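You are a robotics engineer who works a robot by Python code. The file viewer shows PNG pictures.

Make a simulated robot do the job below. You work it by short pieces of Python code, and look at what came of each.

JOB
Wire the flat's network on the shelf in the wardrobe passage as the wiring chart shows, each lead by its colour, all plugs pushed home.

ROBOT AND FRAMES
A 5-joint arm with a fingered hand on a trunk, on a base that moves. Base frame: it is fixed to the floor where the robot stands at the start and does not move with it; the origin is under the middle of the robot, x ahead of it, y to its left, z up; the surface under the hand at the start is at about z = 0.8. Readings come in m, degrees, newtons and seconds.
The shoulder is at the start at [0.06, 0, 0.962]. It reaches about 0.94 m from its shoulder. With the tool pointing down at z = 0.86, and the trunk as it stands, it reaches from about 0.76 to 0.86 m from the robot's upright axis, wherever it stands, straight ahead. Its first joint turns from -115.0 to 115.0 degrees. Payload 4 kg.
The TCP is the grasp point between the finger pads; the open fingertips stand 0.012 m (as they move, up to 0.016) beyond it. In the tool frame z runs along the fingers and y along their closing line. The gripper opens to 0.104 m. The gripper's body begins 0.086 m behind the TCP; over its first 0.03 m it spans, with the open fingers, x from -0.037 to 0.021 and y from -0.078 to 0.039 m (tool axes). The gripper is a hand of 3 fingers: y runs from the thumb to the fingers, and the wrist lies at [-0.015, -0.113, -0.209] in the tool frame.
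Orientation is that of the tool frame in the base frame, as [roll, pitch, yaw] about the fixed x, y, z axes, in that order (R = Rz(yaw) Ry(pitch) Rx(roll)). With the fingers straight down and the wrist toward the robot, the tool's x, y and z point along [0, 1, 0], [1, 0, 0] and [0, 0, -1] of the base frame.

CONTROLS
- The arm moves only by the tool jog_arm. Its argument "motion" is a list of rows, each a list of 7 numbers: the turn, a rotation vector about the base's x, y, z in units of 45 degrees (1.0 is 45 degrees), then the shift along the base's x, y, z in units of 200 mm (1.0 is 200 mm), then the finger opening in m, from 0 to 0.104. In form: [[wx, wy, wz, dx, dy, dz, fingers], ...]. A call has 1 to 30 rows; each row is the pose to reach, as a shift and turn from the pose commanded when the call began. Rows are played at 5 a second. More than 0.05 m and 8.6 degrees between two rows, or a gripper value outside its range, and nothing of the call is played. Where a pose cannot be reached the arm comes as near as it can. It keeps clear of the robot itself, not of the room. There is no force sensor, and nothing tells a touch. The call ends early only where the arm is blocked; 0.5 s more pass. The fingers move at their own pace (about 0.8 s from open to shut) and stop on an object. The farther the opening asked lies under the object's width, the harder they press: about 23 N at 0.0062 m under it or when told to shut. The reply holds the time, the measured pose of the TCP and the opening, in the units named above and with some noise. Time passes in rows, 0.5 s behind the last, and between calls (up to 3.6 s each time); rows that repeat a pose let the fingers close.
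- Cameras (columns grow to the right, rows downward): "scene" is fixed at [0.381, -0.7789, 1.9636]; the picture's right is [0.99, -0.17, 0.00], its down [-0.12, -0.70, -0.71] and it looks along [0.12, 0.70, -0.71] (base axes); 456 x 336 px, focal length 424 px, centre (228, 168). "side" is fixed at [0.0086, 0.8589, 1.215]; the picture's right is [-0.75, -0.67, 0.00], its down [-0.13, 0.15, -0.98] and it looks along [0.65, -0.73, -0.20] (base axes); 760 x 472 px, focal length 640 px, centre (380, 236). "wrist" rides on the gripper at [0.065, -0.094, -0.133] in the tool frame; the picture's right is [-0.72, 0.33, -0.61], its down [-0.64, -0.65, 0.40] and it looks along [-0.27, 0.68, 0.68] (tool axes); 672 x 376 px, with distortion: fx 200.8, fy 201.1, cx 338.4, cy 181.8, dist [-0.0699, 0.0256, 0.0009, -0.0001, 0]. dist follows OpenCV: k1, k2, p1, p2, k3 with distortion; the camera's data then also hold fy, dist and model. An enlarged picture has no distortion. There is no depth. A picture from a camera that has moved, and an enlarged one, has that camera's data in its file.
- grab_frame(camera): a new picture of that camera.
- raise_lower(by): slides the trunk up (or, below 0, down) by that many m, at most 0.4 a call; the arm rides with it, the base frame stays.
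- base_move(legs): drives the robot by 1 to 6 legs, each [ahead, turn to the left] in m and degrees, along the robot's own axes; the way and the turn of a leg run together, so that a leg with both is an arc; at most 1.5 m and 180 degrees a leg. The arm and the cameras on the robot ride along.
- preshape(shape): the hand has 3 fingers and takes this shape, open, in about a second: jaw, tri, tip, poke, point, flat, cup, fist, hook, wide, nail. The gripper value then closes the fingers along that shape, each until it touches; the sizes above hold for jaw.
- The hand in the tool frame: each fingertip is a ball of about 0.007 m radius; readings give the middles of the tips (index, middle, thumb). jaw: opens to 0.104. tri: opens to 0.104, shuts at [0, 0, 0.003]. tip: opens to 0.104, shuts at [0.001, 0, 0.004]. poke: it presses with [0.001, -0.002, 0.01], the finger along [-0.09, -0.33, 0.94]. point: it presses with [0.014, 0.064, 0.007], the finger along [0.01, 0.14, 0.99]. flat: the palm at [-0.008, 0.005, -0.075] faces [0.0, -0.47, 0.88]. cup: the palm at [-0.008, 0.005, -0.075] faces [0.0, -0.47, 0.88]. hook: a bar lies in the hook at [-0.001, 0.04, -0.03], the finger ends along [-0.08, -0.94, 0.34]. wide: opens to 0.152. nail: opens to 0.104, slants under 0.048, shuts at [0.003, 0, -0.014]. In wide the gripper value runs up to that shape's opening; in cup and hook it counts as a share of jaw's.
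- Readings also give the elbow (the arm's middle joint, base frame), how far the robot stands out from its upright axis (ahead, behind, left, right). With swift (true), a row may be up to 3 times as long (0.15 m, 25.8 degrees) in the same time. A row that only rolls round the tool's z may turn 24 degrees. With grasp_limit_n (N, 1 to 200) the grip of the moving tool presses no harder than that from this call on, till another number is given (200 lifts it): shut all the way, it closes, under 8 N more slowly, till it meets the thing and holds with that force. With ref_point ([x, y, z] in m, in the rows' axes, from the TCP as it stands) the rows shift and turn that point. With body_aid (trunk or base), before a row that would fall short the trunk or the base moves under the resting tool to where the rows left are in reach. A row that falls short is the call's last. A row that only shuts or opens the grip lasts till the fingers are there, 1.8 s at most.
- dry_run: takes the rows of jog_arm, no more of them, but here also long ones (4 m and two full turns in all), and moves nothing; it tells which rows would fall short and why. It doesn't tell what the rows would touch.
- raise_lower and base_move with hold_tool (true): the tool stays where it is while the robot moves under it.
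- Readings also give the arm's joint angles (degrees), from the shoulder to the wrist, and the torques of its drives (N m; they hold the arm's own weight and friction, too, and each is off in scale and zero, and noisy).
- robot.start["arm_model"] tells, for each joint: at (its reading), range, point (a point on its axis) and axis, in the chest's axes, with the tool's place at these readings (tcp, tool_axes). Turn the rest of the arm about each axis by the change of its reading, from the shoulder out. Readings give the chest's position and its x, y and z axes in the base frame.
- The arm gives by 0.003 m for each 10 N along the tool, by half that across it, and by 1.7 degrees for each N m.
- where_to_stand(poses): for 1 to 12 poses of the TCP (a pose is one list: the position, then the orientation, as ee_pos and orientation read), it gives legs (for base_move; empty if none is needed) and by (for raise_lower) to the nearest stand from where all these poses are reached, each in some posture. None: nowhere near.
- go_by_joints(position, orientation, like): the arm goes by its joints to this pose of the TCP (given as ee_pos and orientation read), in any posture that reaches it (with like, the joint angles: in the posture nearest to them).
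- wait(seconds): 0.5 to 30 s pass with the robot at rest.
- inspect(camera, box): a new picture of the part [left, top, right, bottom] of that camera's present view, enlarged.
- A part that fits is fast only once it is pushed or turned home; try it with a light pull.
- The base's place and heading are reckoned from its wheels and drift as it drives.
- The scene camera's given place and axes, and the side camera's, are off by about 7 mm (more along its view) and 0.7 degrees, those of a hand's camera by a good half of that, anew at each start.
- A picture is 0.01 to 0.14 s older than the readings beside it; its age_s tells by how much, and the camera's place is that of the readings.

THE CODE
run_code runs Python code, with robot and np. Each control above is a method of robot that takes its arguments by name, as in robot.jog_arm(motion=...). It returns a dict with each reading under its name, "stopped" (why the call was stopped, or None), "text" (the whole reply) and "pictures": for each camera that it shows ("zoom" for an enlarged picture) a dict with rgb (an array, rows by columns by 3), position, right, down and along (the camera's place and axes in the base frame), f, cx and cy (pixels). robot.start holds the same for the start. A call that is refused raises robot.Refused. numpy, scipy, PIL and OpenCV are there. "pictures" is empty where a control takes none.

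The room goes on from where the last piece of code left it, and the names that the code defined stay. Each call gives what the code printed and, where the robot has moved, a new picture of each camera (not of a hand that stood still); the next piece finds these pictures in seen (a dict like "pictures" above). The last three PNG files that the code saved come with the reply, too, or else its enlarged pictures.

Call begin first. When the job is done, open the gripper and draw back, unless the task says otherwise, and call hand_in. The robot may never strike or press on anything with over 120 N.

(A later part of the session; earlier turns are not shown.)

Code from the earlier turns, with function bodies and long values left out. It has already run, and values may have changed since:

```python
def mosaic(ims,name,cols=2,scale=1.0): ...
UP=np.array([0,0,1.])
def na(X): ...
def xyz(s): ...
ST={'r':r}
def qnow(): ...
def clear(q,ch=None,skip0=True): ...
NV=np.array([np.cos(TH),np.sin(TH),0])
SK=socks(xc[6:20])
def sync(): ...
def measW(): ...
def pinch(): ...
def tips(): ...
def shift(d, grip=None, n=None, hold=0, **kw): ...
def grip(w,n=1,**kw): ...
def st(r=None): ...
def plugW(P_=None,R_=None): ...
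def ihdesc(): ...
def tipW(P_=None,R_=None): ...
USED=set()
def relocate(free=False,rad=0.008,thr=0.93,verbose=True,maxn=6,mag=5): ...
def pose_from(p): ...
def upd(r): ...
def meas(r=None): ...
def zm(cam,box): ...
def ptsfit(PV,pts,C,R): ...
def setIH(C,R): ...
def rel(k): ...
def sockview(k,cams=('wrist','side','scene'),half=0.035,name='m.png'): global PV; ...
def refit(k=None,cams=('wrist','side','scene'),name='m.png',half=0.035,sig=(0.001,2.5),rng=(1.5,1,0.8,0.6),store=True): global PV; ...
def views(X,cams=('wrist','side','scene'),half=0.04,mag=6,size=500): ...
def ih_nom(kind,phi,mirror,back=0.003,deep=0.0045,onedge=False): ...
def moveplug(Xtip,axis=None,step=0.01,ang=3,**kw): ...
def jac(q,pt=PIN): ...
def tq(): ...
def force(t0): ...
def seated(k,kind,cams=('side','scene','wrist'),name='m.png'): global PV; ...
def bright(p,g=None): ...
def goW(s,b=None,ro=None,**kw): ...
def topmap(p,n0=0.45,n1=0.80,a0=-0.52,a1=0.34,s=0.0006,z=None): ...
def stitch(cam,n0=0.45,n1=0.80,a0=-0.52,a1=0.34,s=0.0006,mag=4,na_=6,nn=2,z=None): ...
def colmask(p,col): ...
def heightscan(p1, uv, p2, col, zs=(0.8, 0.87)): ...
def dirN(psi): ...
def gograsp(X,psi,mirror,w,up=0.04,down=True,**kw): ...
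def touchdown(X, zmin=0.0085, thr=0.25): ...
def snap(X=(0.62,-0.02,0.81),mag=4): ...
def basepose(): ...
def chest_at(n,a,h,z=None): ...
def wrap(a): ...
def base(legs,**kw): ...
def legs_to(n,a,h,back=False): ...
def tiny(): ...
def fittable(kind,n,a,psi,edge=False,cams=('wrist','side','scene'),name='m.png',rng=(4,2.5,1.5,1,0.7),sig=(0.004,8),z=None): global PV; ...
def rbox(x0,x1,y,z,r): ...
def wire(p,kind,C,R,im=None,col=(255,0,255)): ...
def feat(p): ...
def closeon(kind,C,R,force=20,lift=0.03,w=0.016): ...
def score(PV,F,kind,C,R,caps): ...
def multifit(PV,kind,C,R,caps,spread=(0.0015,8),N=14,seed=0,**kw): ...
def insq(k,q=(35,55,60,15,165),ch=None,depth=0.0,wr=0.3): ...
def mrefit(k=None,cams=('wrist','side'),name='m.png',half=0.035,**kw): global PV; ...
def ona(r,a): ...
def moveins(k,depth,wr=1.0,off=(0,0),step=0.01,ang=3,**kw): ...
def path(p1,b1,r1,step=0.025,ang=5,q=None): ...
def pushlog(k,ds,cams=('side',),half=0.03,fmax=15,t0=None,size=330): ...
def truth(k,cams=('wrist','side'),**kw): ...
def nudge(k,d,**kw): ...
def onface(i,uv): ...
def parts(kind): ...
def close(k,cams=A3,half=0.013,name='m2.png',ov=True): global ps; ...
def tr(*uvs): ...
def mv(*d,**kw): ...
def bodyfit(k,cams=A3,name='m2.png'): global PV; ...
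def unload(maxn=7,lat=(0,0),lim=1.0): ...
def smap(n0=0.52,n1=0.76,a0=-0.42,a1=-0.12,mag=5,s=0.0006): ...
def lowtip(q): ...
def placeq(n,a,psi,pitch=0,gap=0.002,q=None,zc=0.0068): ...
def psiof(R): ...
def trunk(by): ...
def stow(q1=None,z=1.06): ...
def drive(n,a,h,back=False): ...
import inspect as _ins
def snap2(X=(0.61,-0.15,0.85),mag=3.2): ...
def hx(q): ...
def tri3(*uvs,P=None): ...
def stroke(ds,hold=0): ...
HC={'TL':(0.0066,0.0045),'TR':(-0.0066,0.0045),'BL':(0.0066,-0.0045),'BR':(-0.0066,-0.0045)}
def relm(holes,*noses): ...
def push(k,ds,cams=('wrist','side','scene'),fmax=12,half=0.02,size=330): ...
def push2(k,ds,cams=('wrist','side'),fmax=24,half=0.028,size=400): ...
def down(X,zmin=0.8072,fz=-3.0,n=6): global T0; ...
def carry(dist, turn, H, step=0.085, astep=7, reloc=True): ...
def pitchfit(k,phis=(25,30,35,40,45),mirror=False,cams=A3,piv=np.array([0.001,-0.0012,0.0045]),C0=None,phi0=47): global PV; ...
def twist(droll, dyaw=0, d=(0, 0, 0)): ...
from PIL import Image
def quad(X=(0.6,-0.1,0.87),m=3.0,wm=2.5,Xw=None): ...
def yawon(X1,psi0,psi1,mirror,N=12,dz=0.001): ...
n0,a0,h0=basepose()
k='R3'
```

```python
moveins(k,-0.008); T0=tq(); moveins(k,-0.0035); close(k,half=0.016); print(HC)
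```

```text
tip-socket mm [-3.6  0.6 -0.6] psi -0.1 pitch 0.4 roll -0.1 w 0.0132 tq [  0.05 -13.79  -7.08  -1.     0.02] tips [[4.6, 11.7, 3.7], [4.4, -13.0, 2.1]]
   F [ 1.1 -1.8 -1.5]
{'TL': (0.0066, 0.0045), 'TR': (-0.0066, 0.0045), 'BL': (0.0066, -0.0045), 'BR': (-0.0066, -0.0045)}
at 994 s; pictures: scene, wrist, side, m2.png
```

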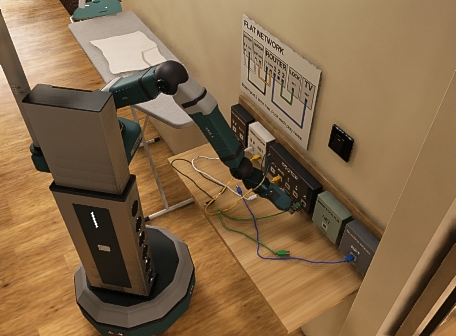

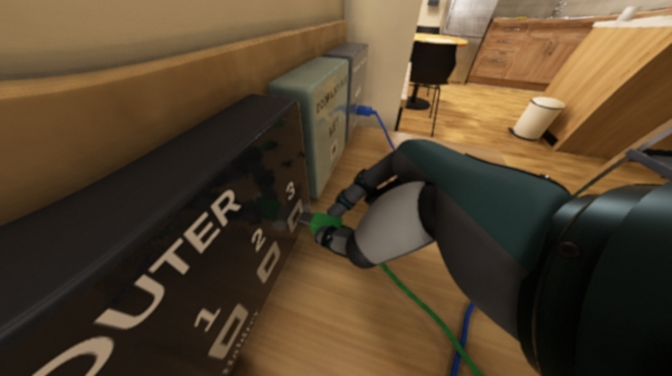

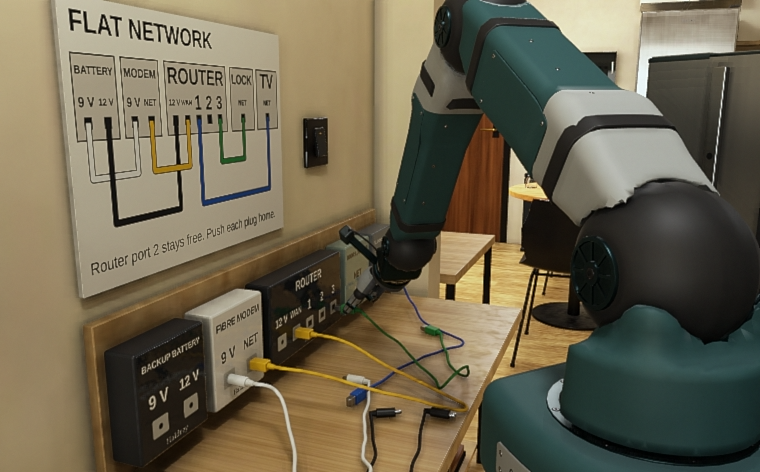

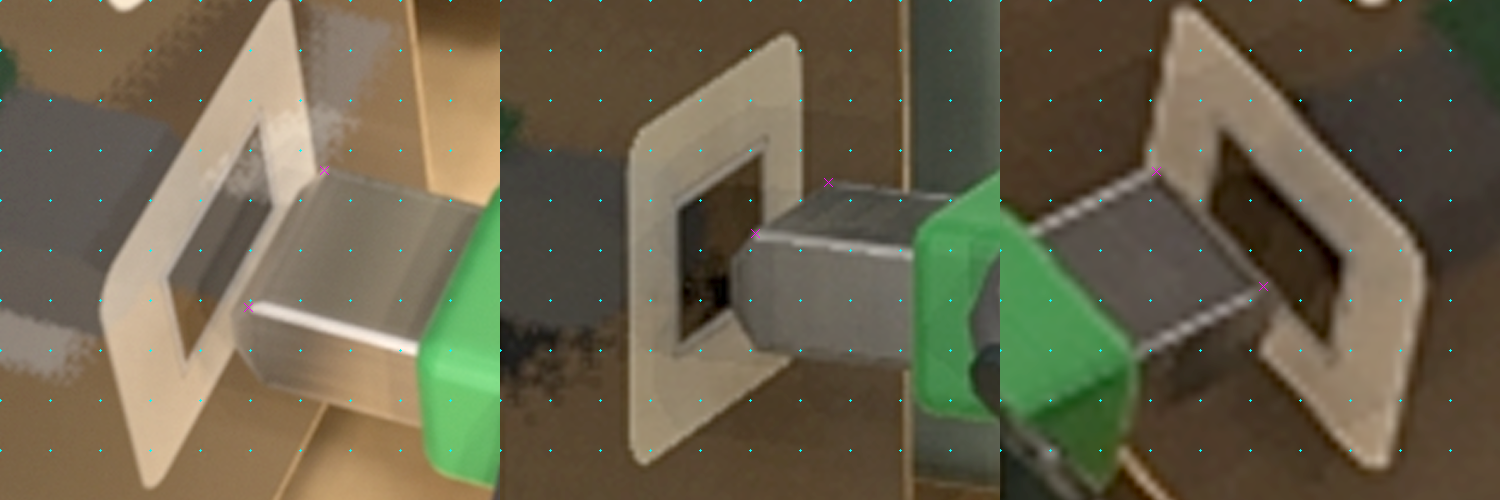

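```python
m=relm([{'TL':(166,280),'TR':(259,121),'BL':(186,364)},{'TL':(177,207),'TR':(266,140),'BL':(177,349)},{'TL':(222,128),'TR':(345,262),'BR':(330,350)}],[(249,306),(255,233),(156,170)],[(323,171),(328,183),(268,288)])
```

```text
offs [[1.0, 0.0], [1.0, -0.0], [2.0, -1.0]]
offs [[0.0, -2.0], [2.0, -10.0], [-2.0, 5.0]]
offs [[1.0, 4.0], [-2.0, 2.0], [1.0, -2.0]]
[-5.23  6.28  3.38] [0.09 0.13 0.1 ]
[-5.06 -5.08  3.19] [0.05 0.14 0.14]
mean [-5.15  0.6   3.29]
at 994 s; pictures: none, as the robot has not moved
```

```python
push(k,[(1.5,-0.6,0.7),(2,0,0),(2,0,0),(2.5,0,0)],fmax=7)
```

```text
[-3.1 -0.2  0.1] F [-0.9  0.9  1. ] w 0.0132
[0.1 0.2 2.3] F [ 1.  -1.3 -1.3] w 0.0132
[ 1.1 -0.8  2.1] F [ 0.  -0.4  0.4] w 0.0135
[-0.4 -1.9  1.7] F [5.2 0.4 0. ] w 0.0136
at 997 s; pictures: scene, wrist, side, m.png
```

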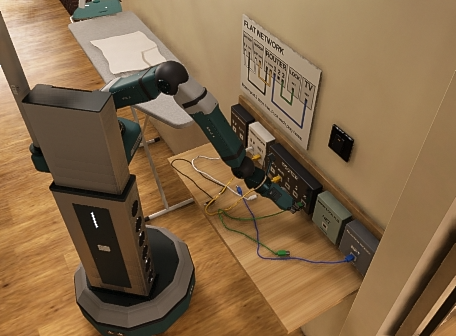

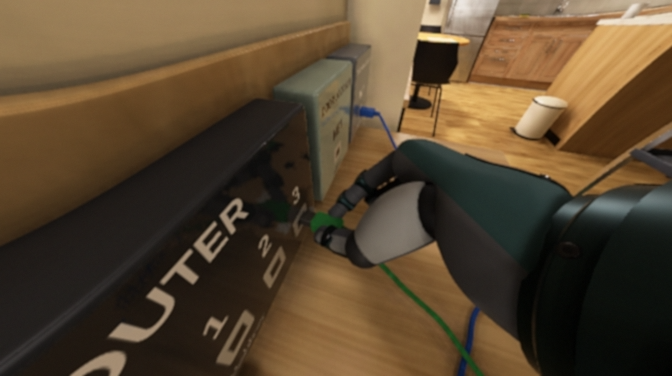

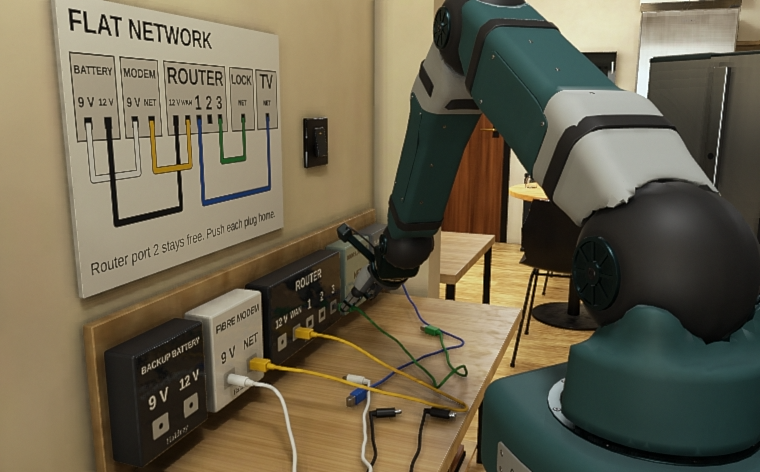

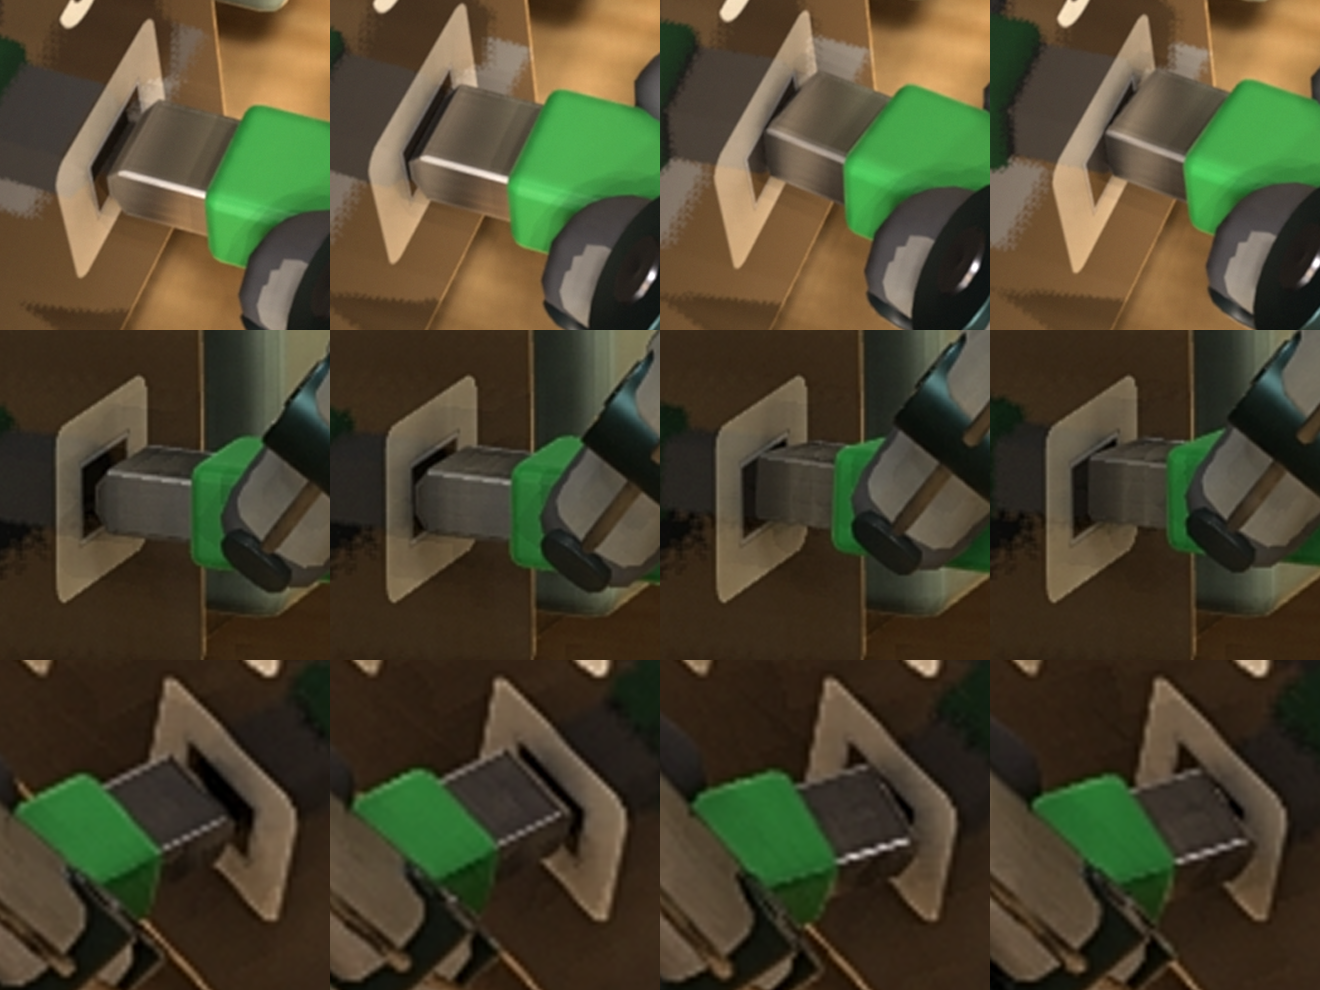

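```python
mv(-4,0,0); mv(-5,0,0); relocate(thr=0.86); refit(k,sig=(0.002,5),rng=(2.5,1.5,1,0.8,0.6)); print(insq(k,qnow(),wr=1.0))
```

```text
reloc ['R1', 'R2', 'R3', 'LK'] d(n,a,z) mm [ 0.4  0.1 -0.1] rot [ 0.1   0.04 -0.02] res mm 0.17
n,a,z [ 0.743  -0.185   0.8644] psi 0.3 pitch 0.7 roll -1.3 | in hand: C [ 3.1 -1.3  9.1] phi 40.3 skew -2.6
tip-socket mm [-5.7 -0.4  0.3] psi 0.3 pitch 0.7 roll -1.3 w 0.0136 tq [ -0.19 -13.84  -7.21  -0.98   0.01] tips [[4.3, 10.6, 4.3], [3.3, -13.3, 2.3]]
(array([101.2212,  51.3875,  95.0052, -18.995 ,  54.3771]), array([-0.1,  0.1, -0.2]), np.float64(0.013727229504195923))
at 999 s; pictures: scene, wrist, side, m.png
```

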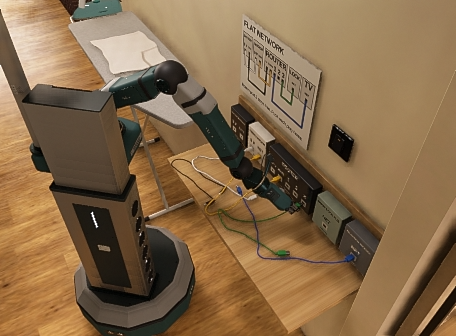

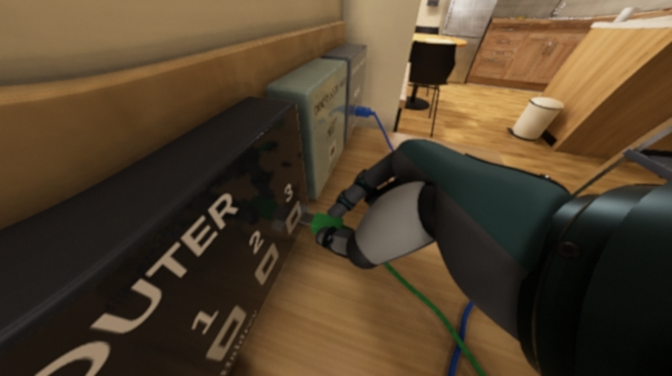

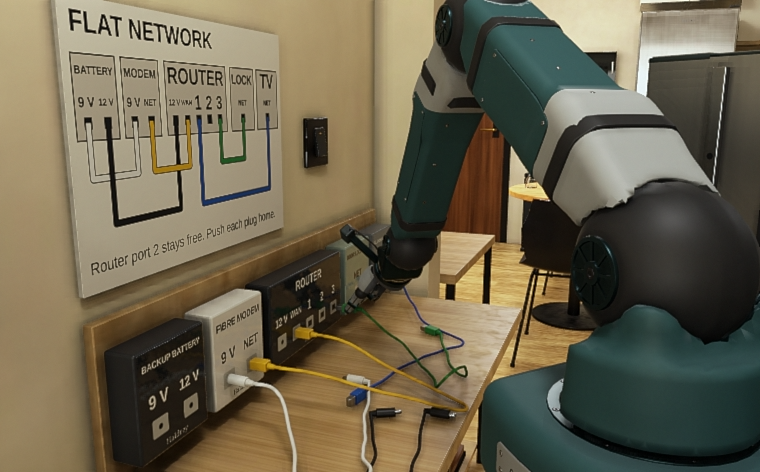

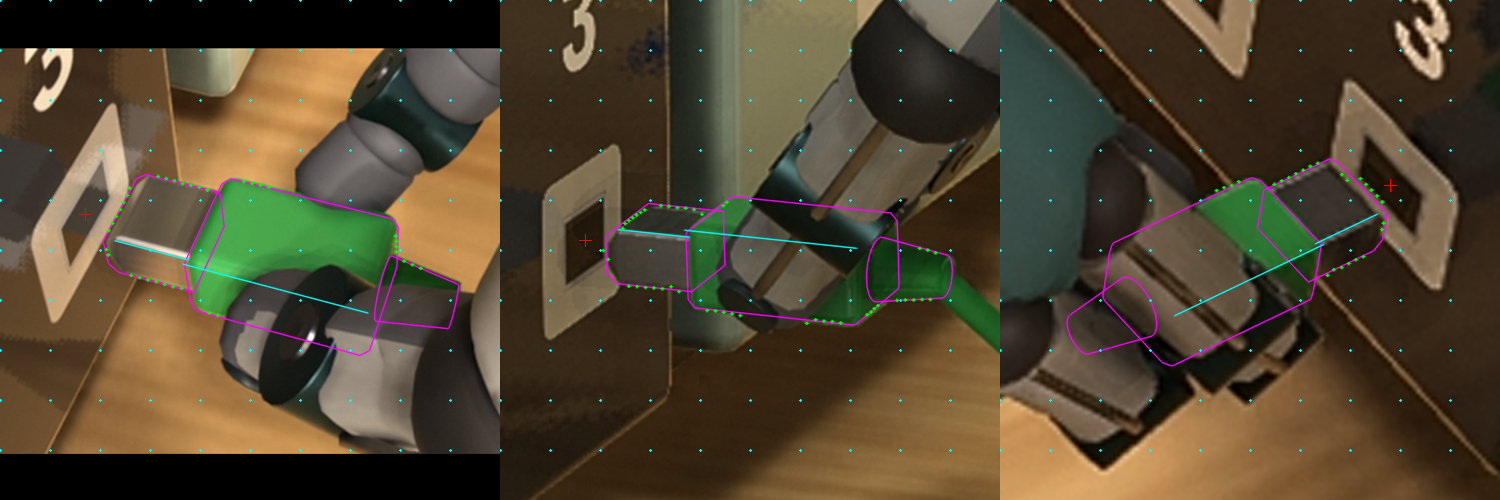

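```python
def tipe(k): return na(tipW()-SK[k])*1000
def creep(k,n1,a=0,z=0,step=1.2,g=0.7,fmax=4,maxn=14):
    for i in range(maxn):
        e=tipe(k); F=force(T0)
        if e[0]>=n1-0.3 or F[0]>fmax: break
        lat=np.array([a-e[1],z-e[2]]); dn=min(step,n1-e[0]) if np.abs(lat).max()<0.7 or e[0]>1.5 or e[0]<-4.5 else 0.0
        mv(dn,*(g*np.clip(lat,-1.5,1.5))); print(np.round(tipe(k),1),'F',np.round(force(T0),1))
creep(k,-1.5,a=0.2); close(k,half=0.016)
```

```text
[-4.7 -0.7  0.5] F [ 0.2 -0.6 -0.1]
[-3.5  0.3  0.9] F [-0.6  0.9  1.2]
[-3.4  0.4  1. ] F [ 0.5  0.1 -0.2]
[-3.5  1.7 -1.1] F [ 1.2 -1.7 -1.3]
[-4.   1.   0.8] F [-0.7  1.1  0.5]
[-3.7  1.5 -0.6] F [ 1.6 -1.7 -1.3]
[-2.3 -0.7 -0.7] F [-1.2  0.8  0.7]
[-2.3 -0.8 -0.7] F [-0.1  0.5  0.5]
[-2.9  0.5  0.3] F [ 0.8 -1.1 -1.2]
[-2.6 -0.9  0.8] F [ 1.1 -0.6 -0.6]
[-2.8  0.4  0.3] F [ 0.2 -0.5 -0.2]
[-0.2  0.6 -0.3] F [ 0.4 -1.5 -1.1]
tip-socket mm [-0.3  0.8 -0. ] psi 0.5 pitch 0.5 roll -1.3 w 0.0137 tq [  0.23 -13.71  -6.59  -1.12  -0.04] tips [[2.1, 11.7, 2.9], [0.7, -12.9, 3.0]]
   F [ 0.4 -1.5 -1.1]
at 1005 s; pictures: scene, wrist, side, m2.png
```

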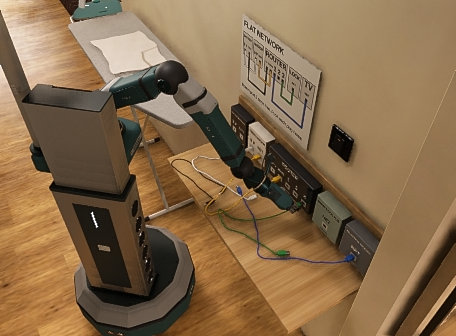

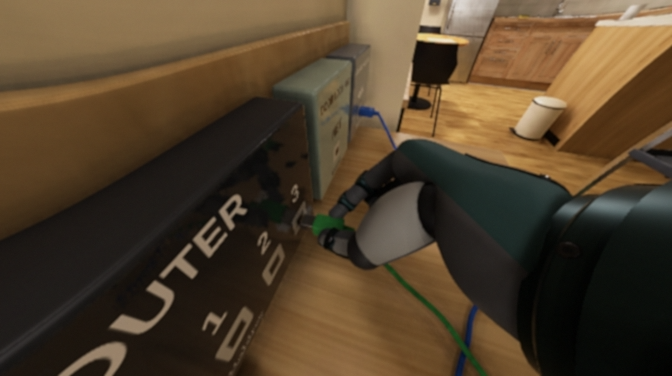

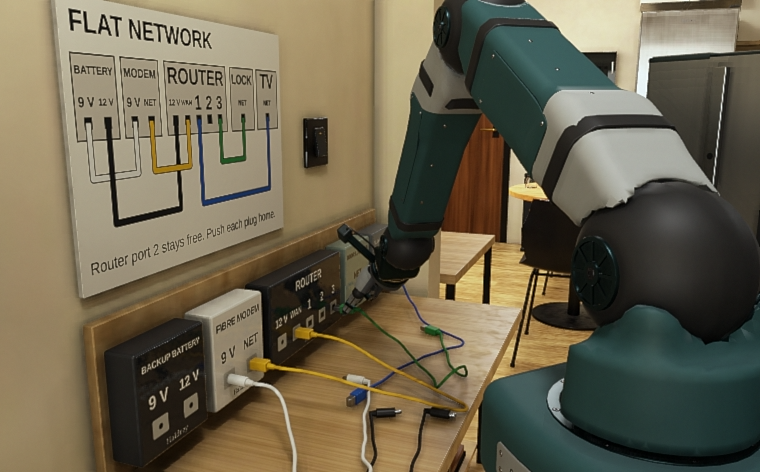

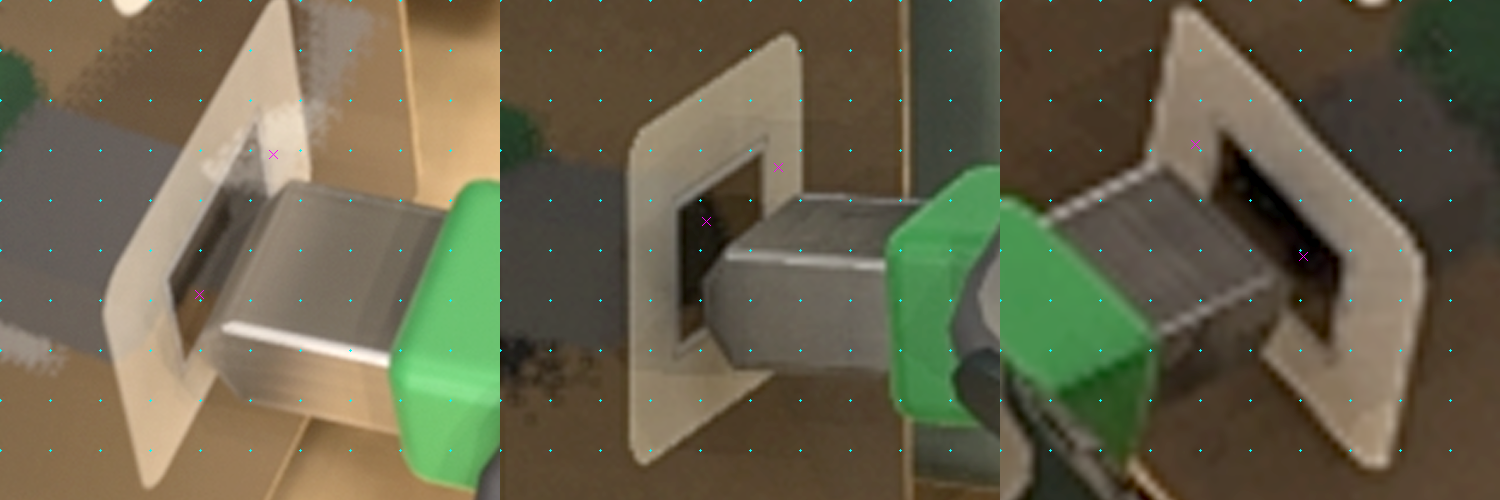

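```python
H3=[{'TL':(166,281),'TR':(257,121),'BL':(184,362)},{'TL':(177,207),'TR':(266,140),'BL':(177,349)},{'TL':(222,128),'TR':(345,262),'BR':(330,350)}]
m=relm(H3,[(222,327),(225,252),(161,163)],[(297,181),(302,196),(273,277)])
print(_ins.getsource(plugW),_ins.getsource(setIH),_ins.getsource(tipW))
```

```text
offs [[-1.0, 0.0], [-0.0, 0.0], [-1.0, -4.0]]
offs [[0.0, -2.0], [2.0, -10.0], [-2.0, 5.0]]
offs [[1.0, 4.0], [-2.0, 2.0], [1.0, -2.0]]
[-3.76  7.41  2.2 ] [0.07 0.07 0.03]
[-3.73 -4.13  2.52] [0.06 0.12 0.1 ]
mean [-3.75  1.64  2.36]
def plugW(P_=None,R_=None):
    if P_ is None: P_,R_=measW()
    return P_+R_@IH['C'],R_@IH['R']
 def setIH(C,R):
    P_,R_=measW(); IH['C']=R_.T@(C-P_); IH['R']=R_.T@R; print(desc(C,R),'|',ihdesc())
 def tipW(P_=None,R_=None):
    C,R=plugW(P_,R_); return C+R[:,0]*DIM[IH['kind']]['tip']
at 1005 s; pictures: none, as the robot has not moved
```

```python
mv(0.5,-1.4,1.5); robot.wait(seconds=0.5); close(k,half=0.016)
```

```text
tip-socket mm [-0.2 -0.9  0.7] psi 0.5 pitch 0.5 roll -1.2 w 0.0137 tq [ -0.13 -14.13  -7.18  -0.99  -0.04] tips [[2.1, 11.7, 2.9], [0.7, -12.9, 3.0]]
   F [ 0.7 -1.1 -1. ]
at 1006 s; pictures: scene, wrist, side, m2.png
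```

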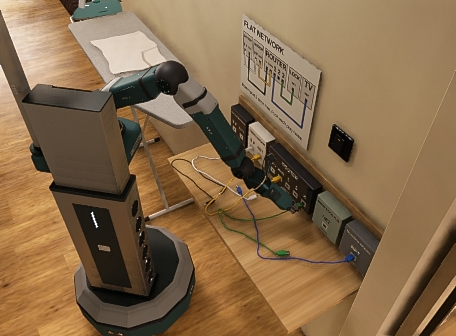

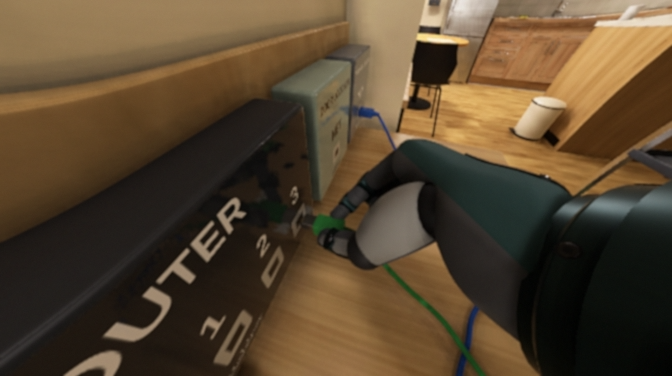

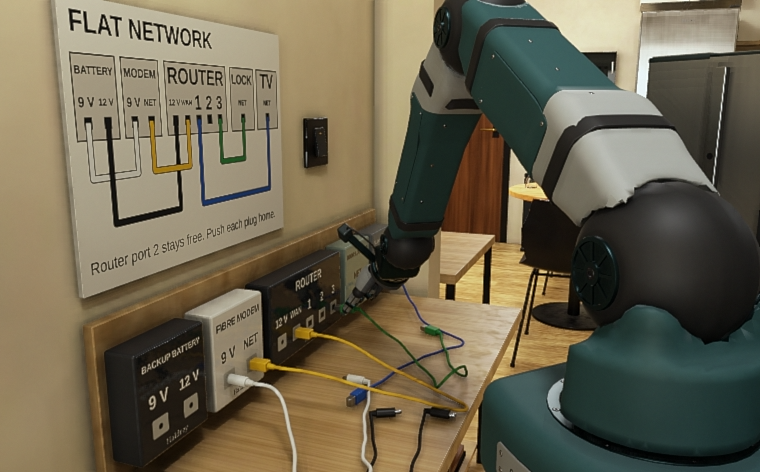

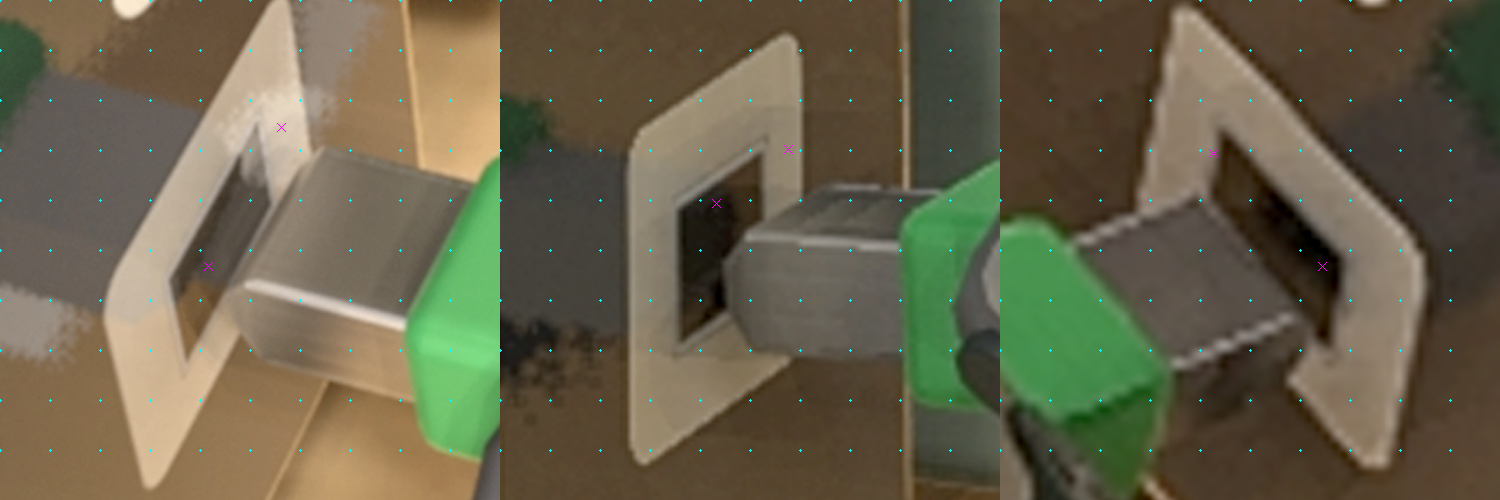

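```python
m=relm(H3,[(245,283),(247,234),(199,194)],[(319,148),(323,186),(298,313)]); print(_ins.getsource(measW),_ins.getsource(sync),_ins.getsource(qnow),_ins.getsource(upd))
```

```text
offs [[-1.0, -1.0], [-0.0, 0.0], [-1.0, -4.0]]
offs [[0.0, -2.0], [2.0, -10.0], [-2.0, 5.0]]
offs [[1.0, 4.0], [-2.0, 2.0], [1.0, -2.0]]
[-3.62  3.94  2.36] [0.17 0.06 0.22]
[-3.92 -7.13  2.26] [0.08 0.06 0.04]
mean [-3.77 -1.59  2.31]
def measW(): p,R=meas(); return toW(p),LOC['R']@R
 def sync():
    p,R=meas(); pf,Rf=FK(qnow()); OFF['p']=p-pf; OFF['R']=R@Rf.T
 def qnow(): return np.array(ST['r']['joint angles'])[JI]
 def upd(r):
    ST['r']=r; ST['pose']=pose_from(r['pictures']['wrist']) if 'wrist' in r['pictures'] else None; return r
at 1006 s; pictures: none, as the robot has not moved
```

```python
def strk(rows): stroke([xyz(np.array(r,float)/1000) for r in rows])
strk([(1.0,0.6,1.4),(2.0,1.2,1.6),(2.8,1.7,1.6),(3.2,2.3,1.6),(3.6,2.9,1.6),(4.0,2.2,1.6),(4.4,1.4,1.6),(4.8,1.7,1.6)])
close(k,half=0.016,ov=False)
```

```text
tip-socket mm [4.1 1.3 2.4] psi 0.7 pitch 0.5 roll -1.1 w 0.0139 tq [ -0.8  -14.65  -7.67  -1.09  -0.02] tips [[1.0, 11.7, 2.8], [1.1, -14.2, 2.0]]
   F [ 1.5 -0.6 -0.4]
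at 1008 s; pictures: scene, wrist, side, m2.png
```

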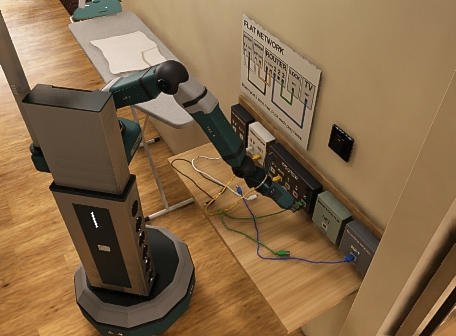

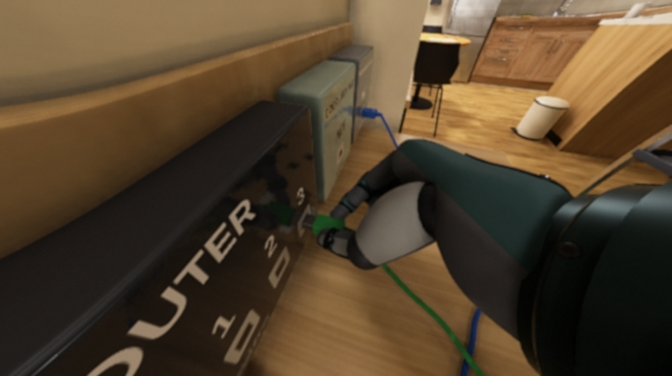

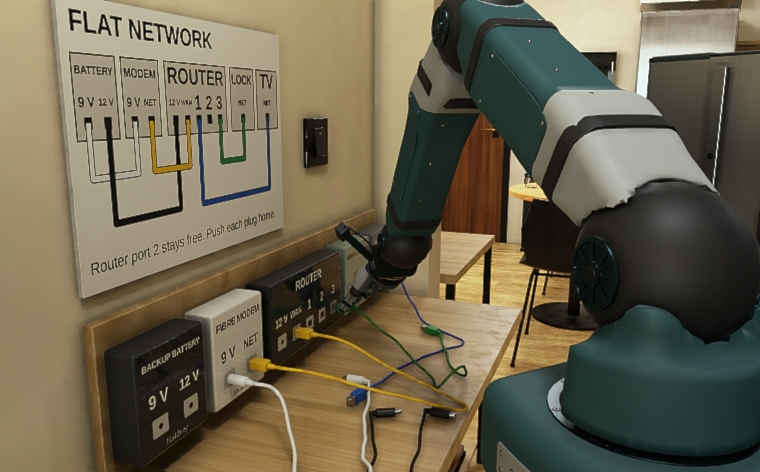

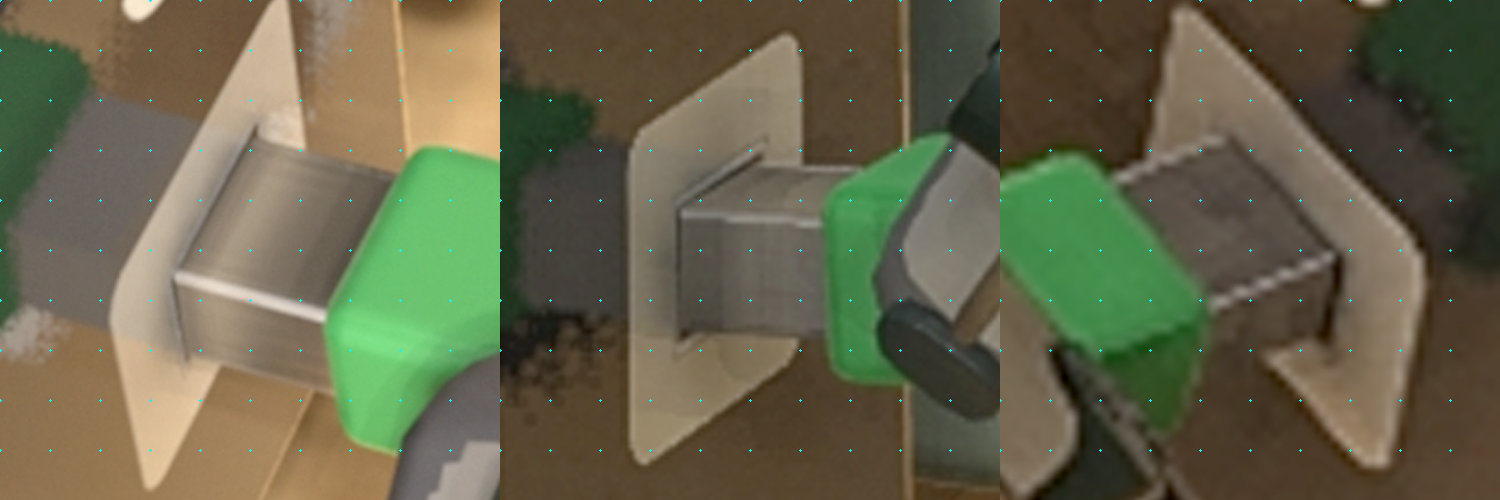

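```python
push(k,[(3,0,0),(2.5,0,0),(2.5,0,0),(2.5,0,0),(2.5,0,0),(2.5,0,0)],fmax=15)
```

```text
[5.6 0.3 2.6] F [ 5.4  0.2 -0.5] w 0.0127
[ 6.8 -1.2  3.7] F [11.   0.9 -1.2] w 0.0127
[10.8  0.3  1.2] F [10.6 -1.8 -2.7] w 0.0133
[11.   1.8  2. ] F [11.6 -1.3 -1.1] w 0.0136
[12.2  0.8  2.4] F [17.8 -1.8 -2.9] w 0.0137
at 1010 s; pictures: scene, wrist, side, m.png
```

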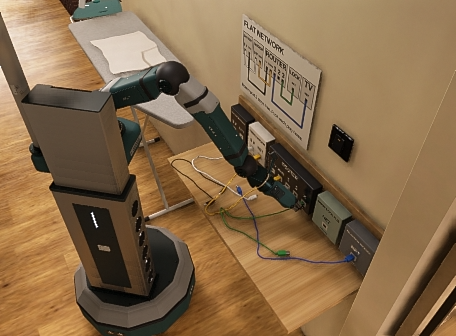

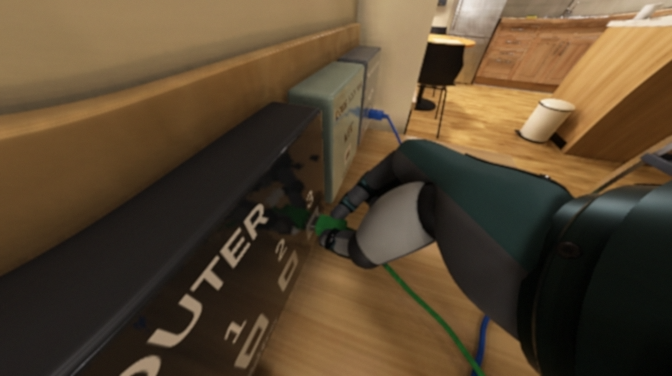

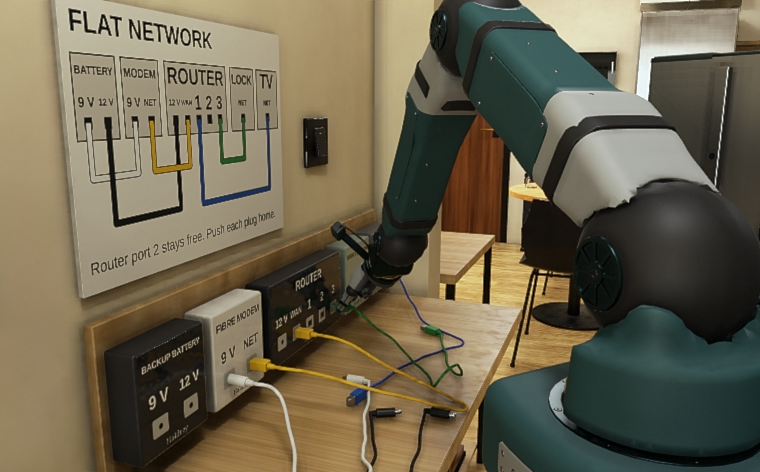

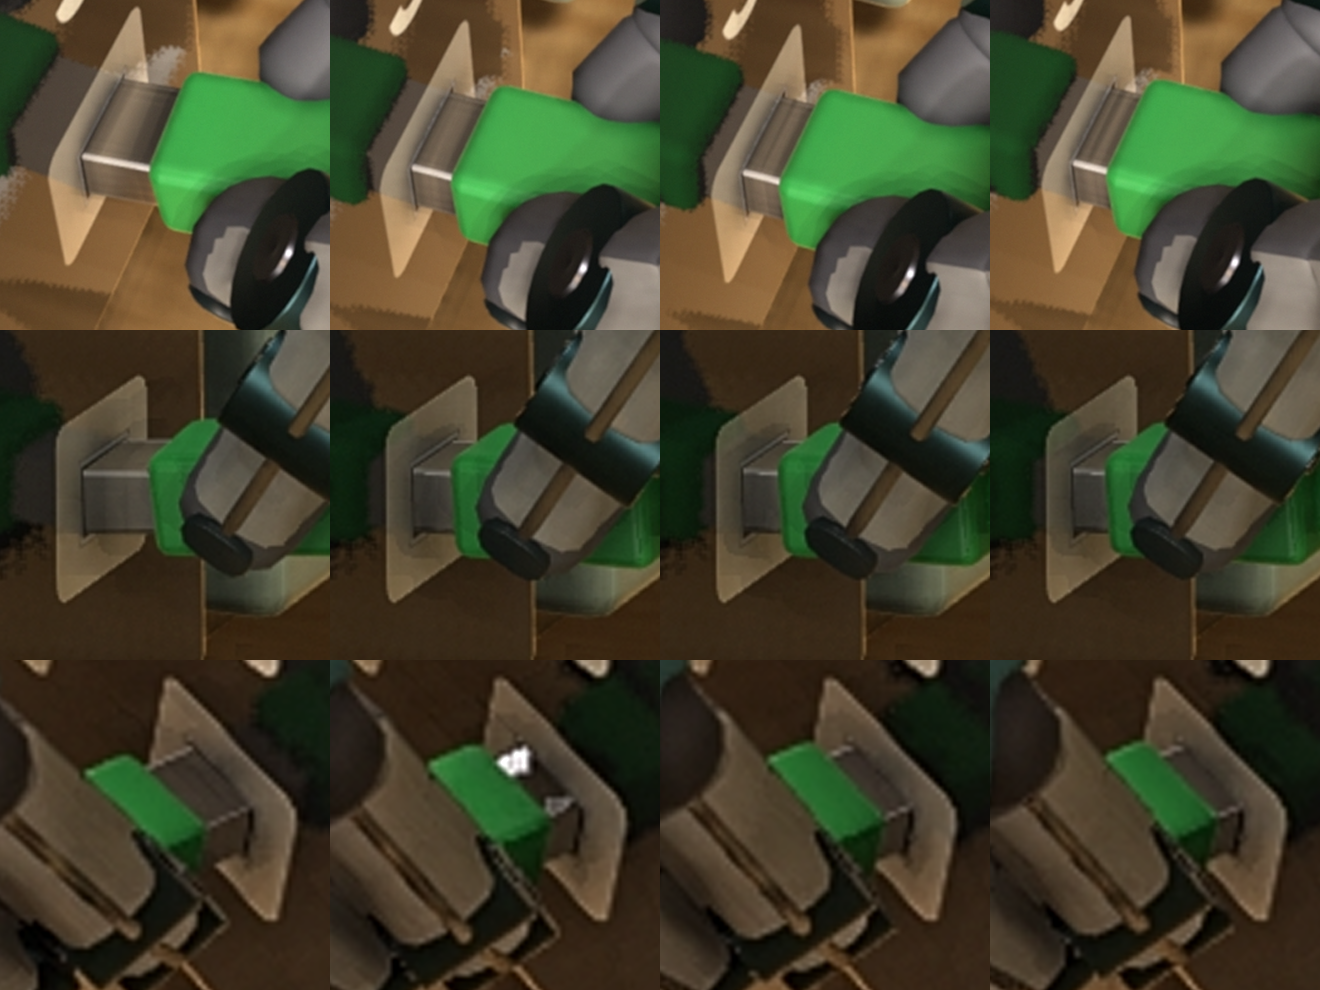

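```python
grip(0,grasp_limit_n=30); push(k,[(2,0,0),(2,0,0),(2,0,0)],fmax=22)
```

```text
[13.4  1.6  1. ] F [19.1 -1.1 -3.1] w 0.0131
[17.1  2.   0.4] F [15.9 -1.6 -3.1] w 0.013
[18.   1.2  0.8] F [18.7  0.7 -2. ] w 0.0127
at 1013 s; pictures: scene, wrist, side, m.png
```

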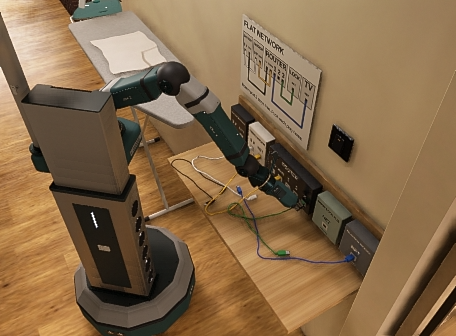

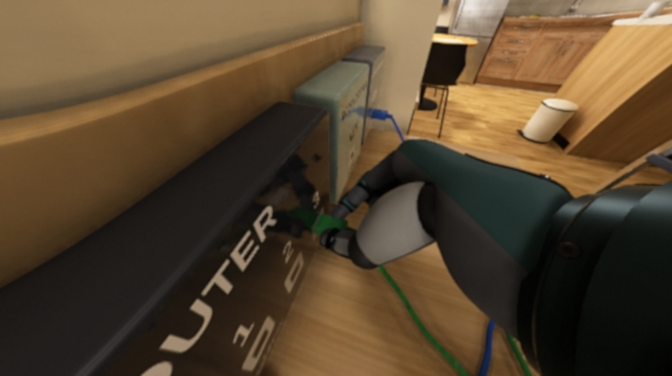

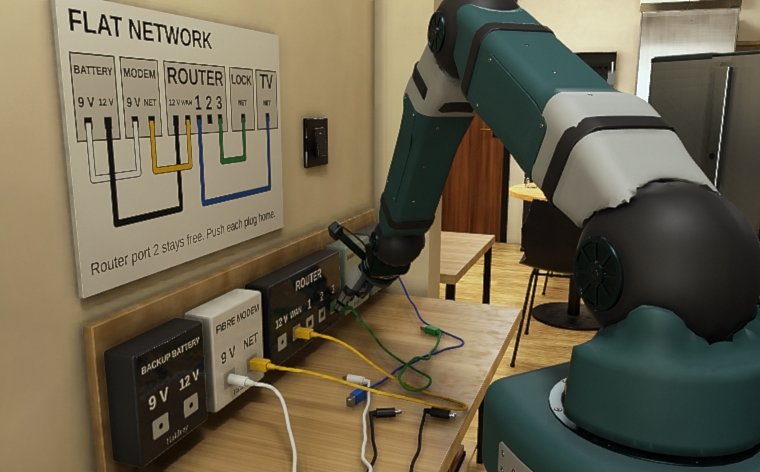

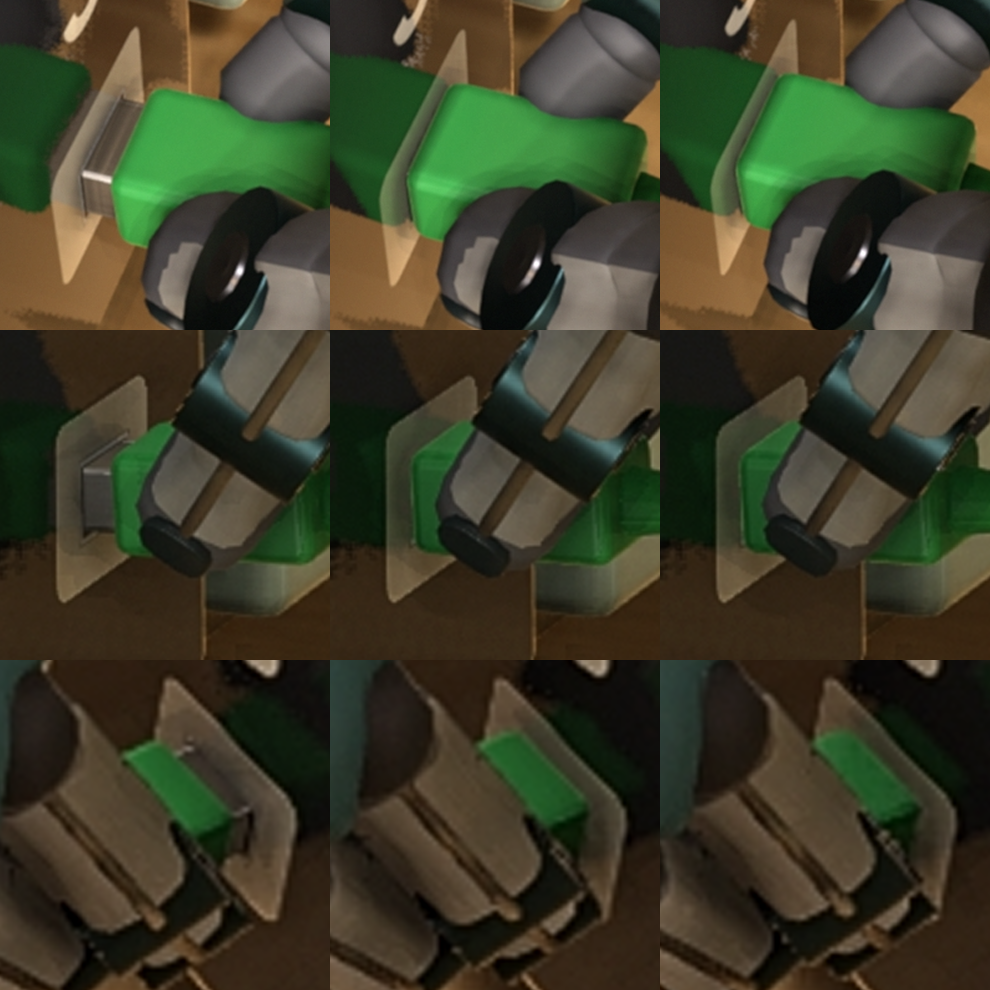

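```python
mv(1.5,0,0); print(np.round(force(T0),1)); a=views(SK[k]-NV*0.004,half=0.014)
unload(); b=views(SK[k]-NV*0.004,half=0.014); mosaic(a+b,'m.png',3); st()
```

```text
[21.6 -1.  -2.3]
unloaded [-0.7 -0.9  1.7]
pinch [ 0.7603 -0.1838  0.8668] w 0.0129 tips [[0.7, 12.1, 2.9], [-1.3, -12.6, 2.0]] tq [  0.53 -15.64  -7.7   -1.39  -0.01] 
at 1016 s; pictures: scene, wrist, side, m.png
```

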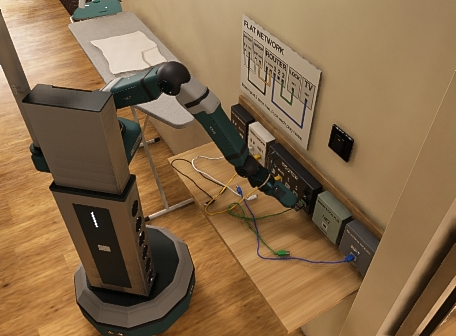

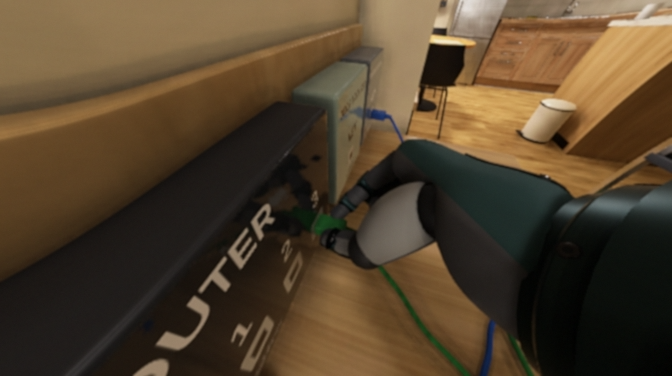

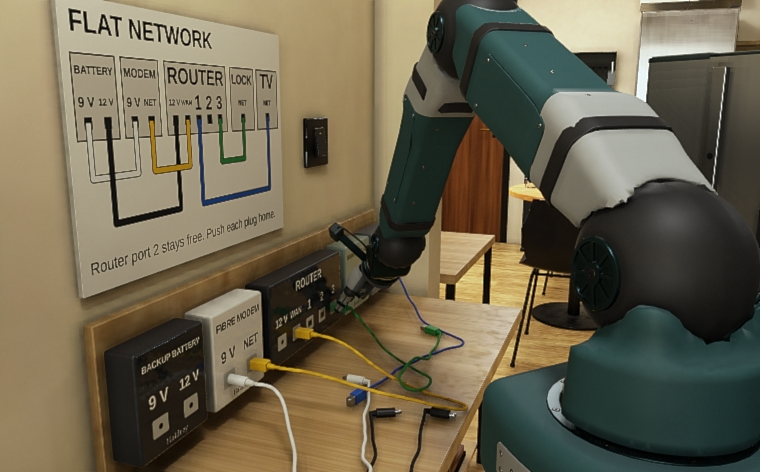

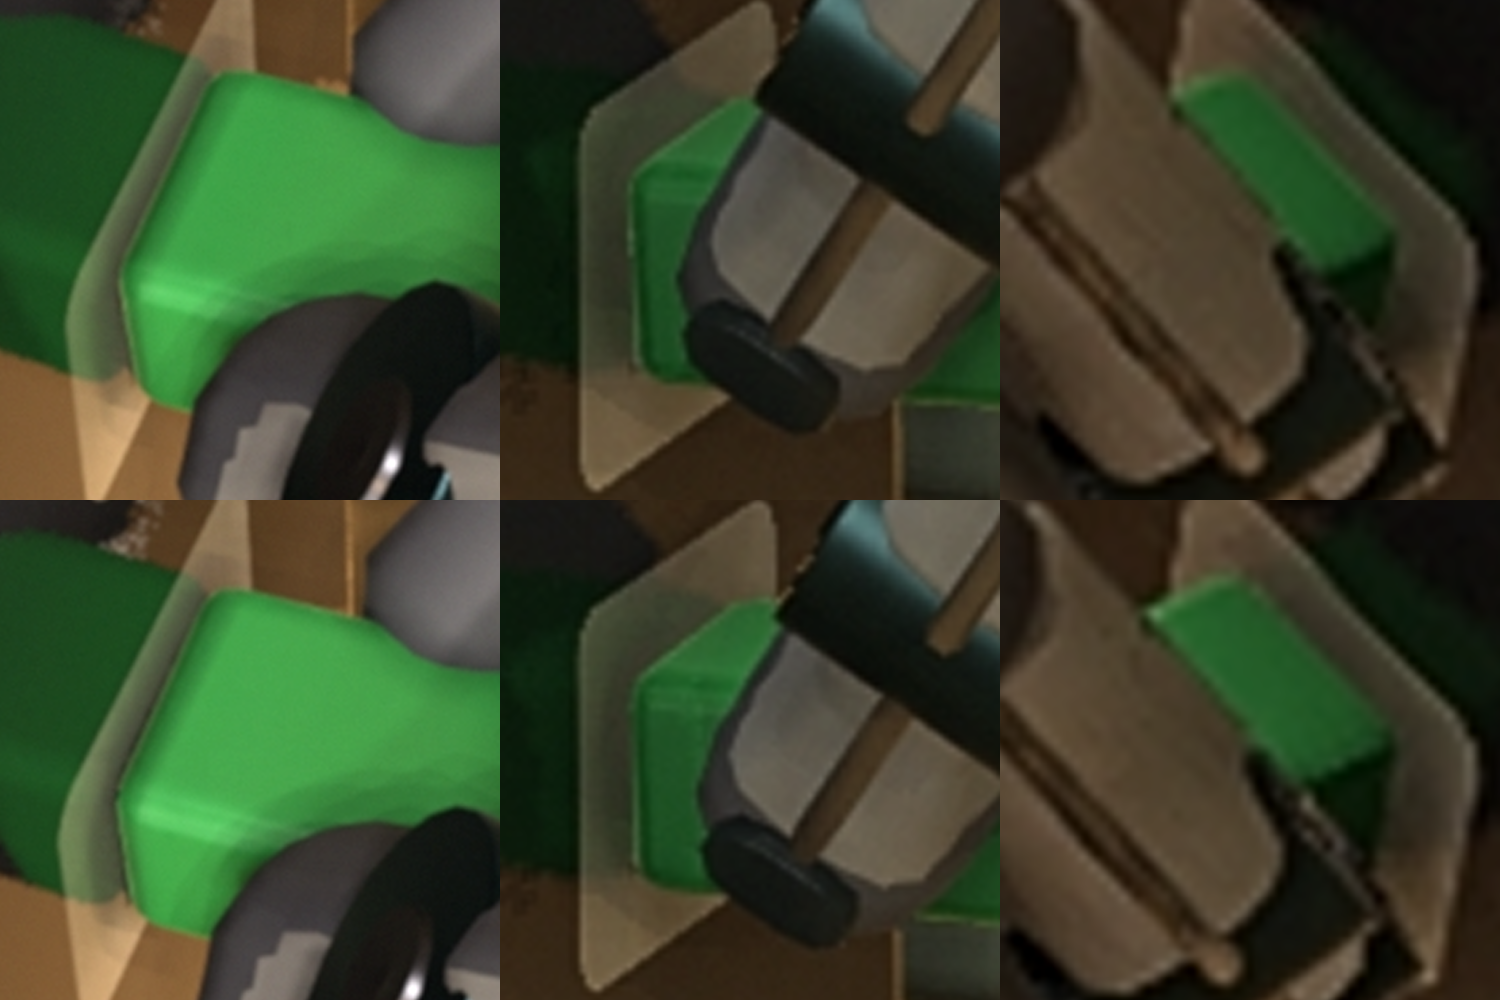

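```python
grip(0.02,2); grip(0.03,1); Rz=measW()[1][:,2]; shift(-Rz*0.03,n=4); shift(-Rz*0.03+UP*0.02,n=3); USED.add('R3')
ims=[views(SK[kk]-NV*0.008,('side',),0.02)[0] for kk in('R3','RW','TV')]; mosaic(ims,'m2.png',3)
goW((0.60,-0.20,1.0),65,10,step=0.02); relocate(thr=0.86)
Image.fromarray(np.asarray(stitch('wrist'))).save('top.png'); snap2()
```

```text
reloc ['R2', 'R1', 'LK'] d(n,a,z) mm [-0.3  1.   0.9] rot [ 0.01 -0.   -0.01] res mm 0.03
at 1024 s; pictures: scene, wrist, side, m2.png, top.png, m.png
```

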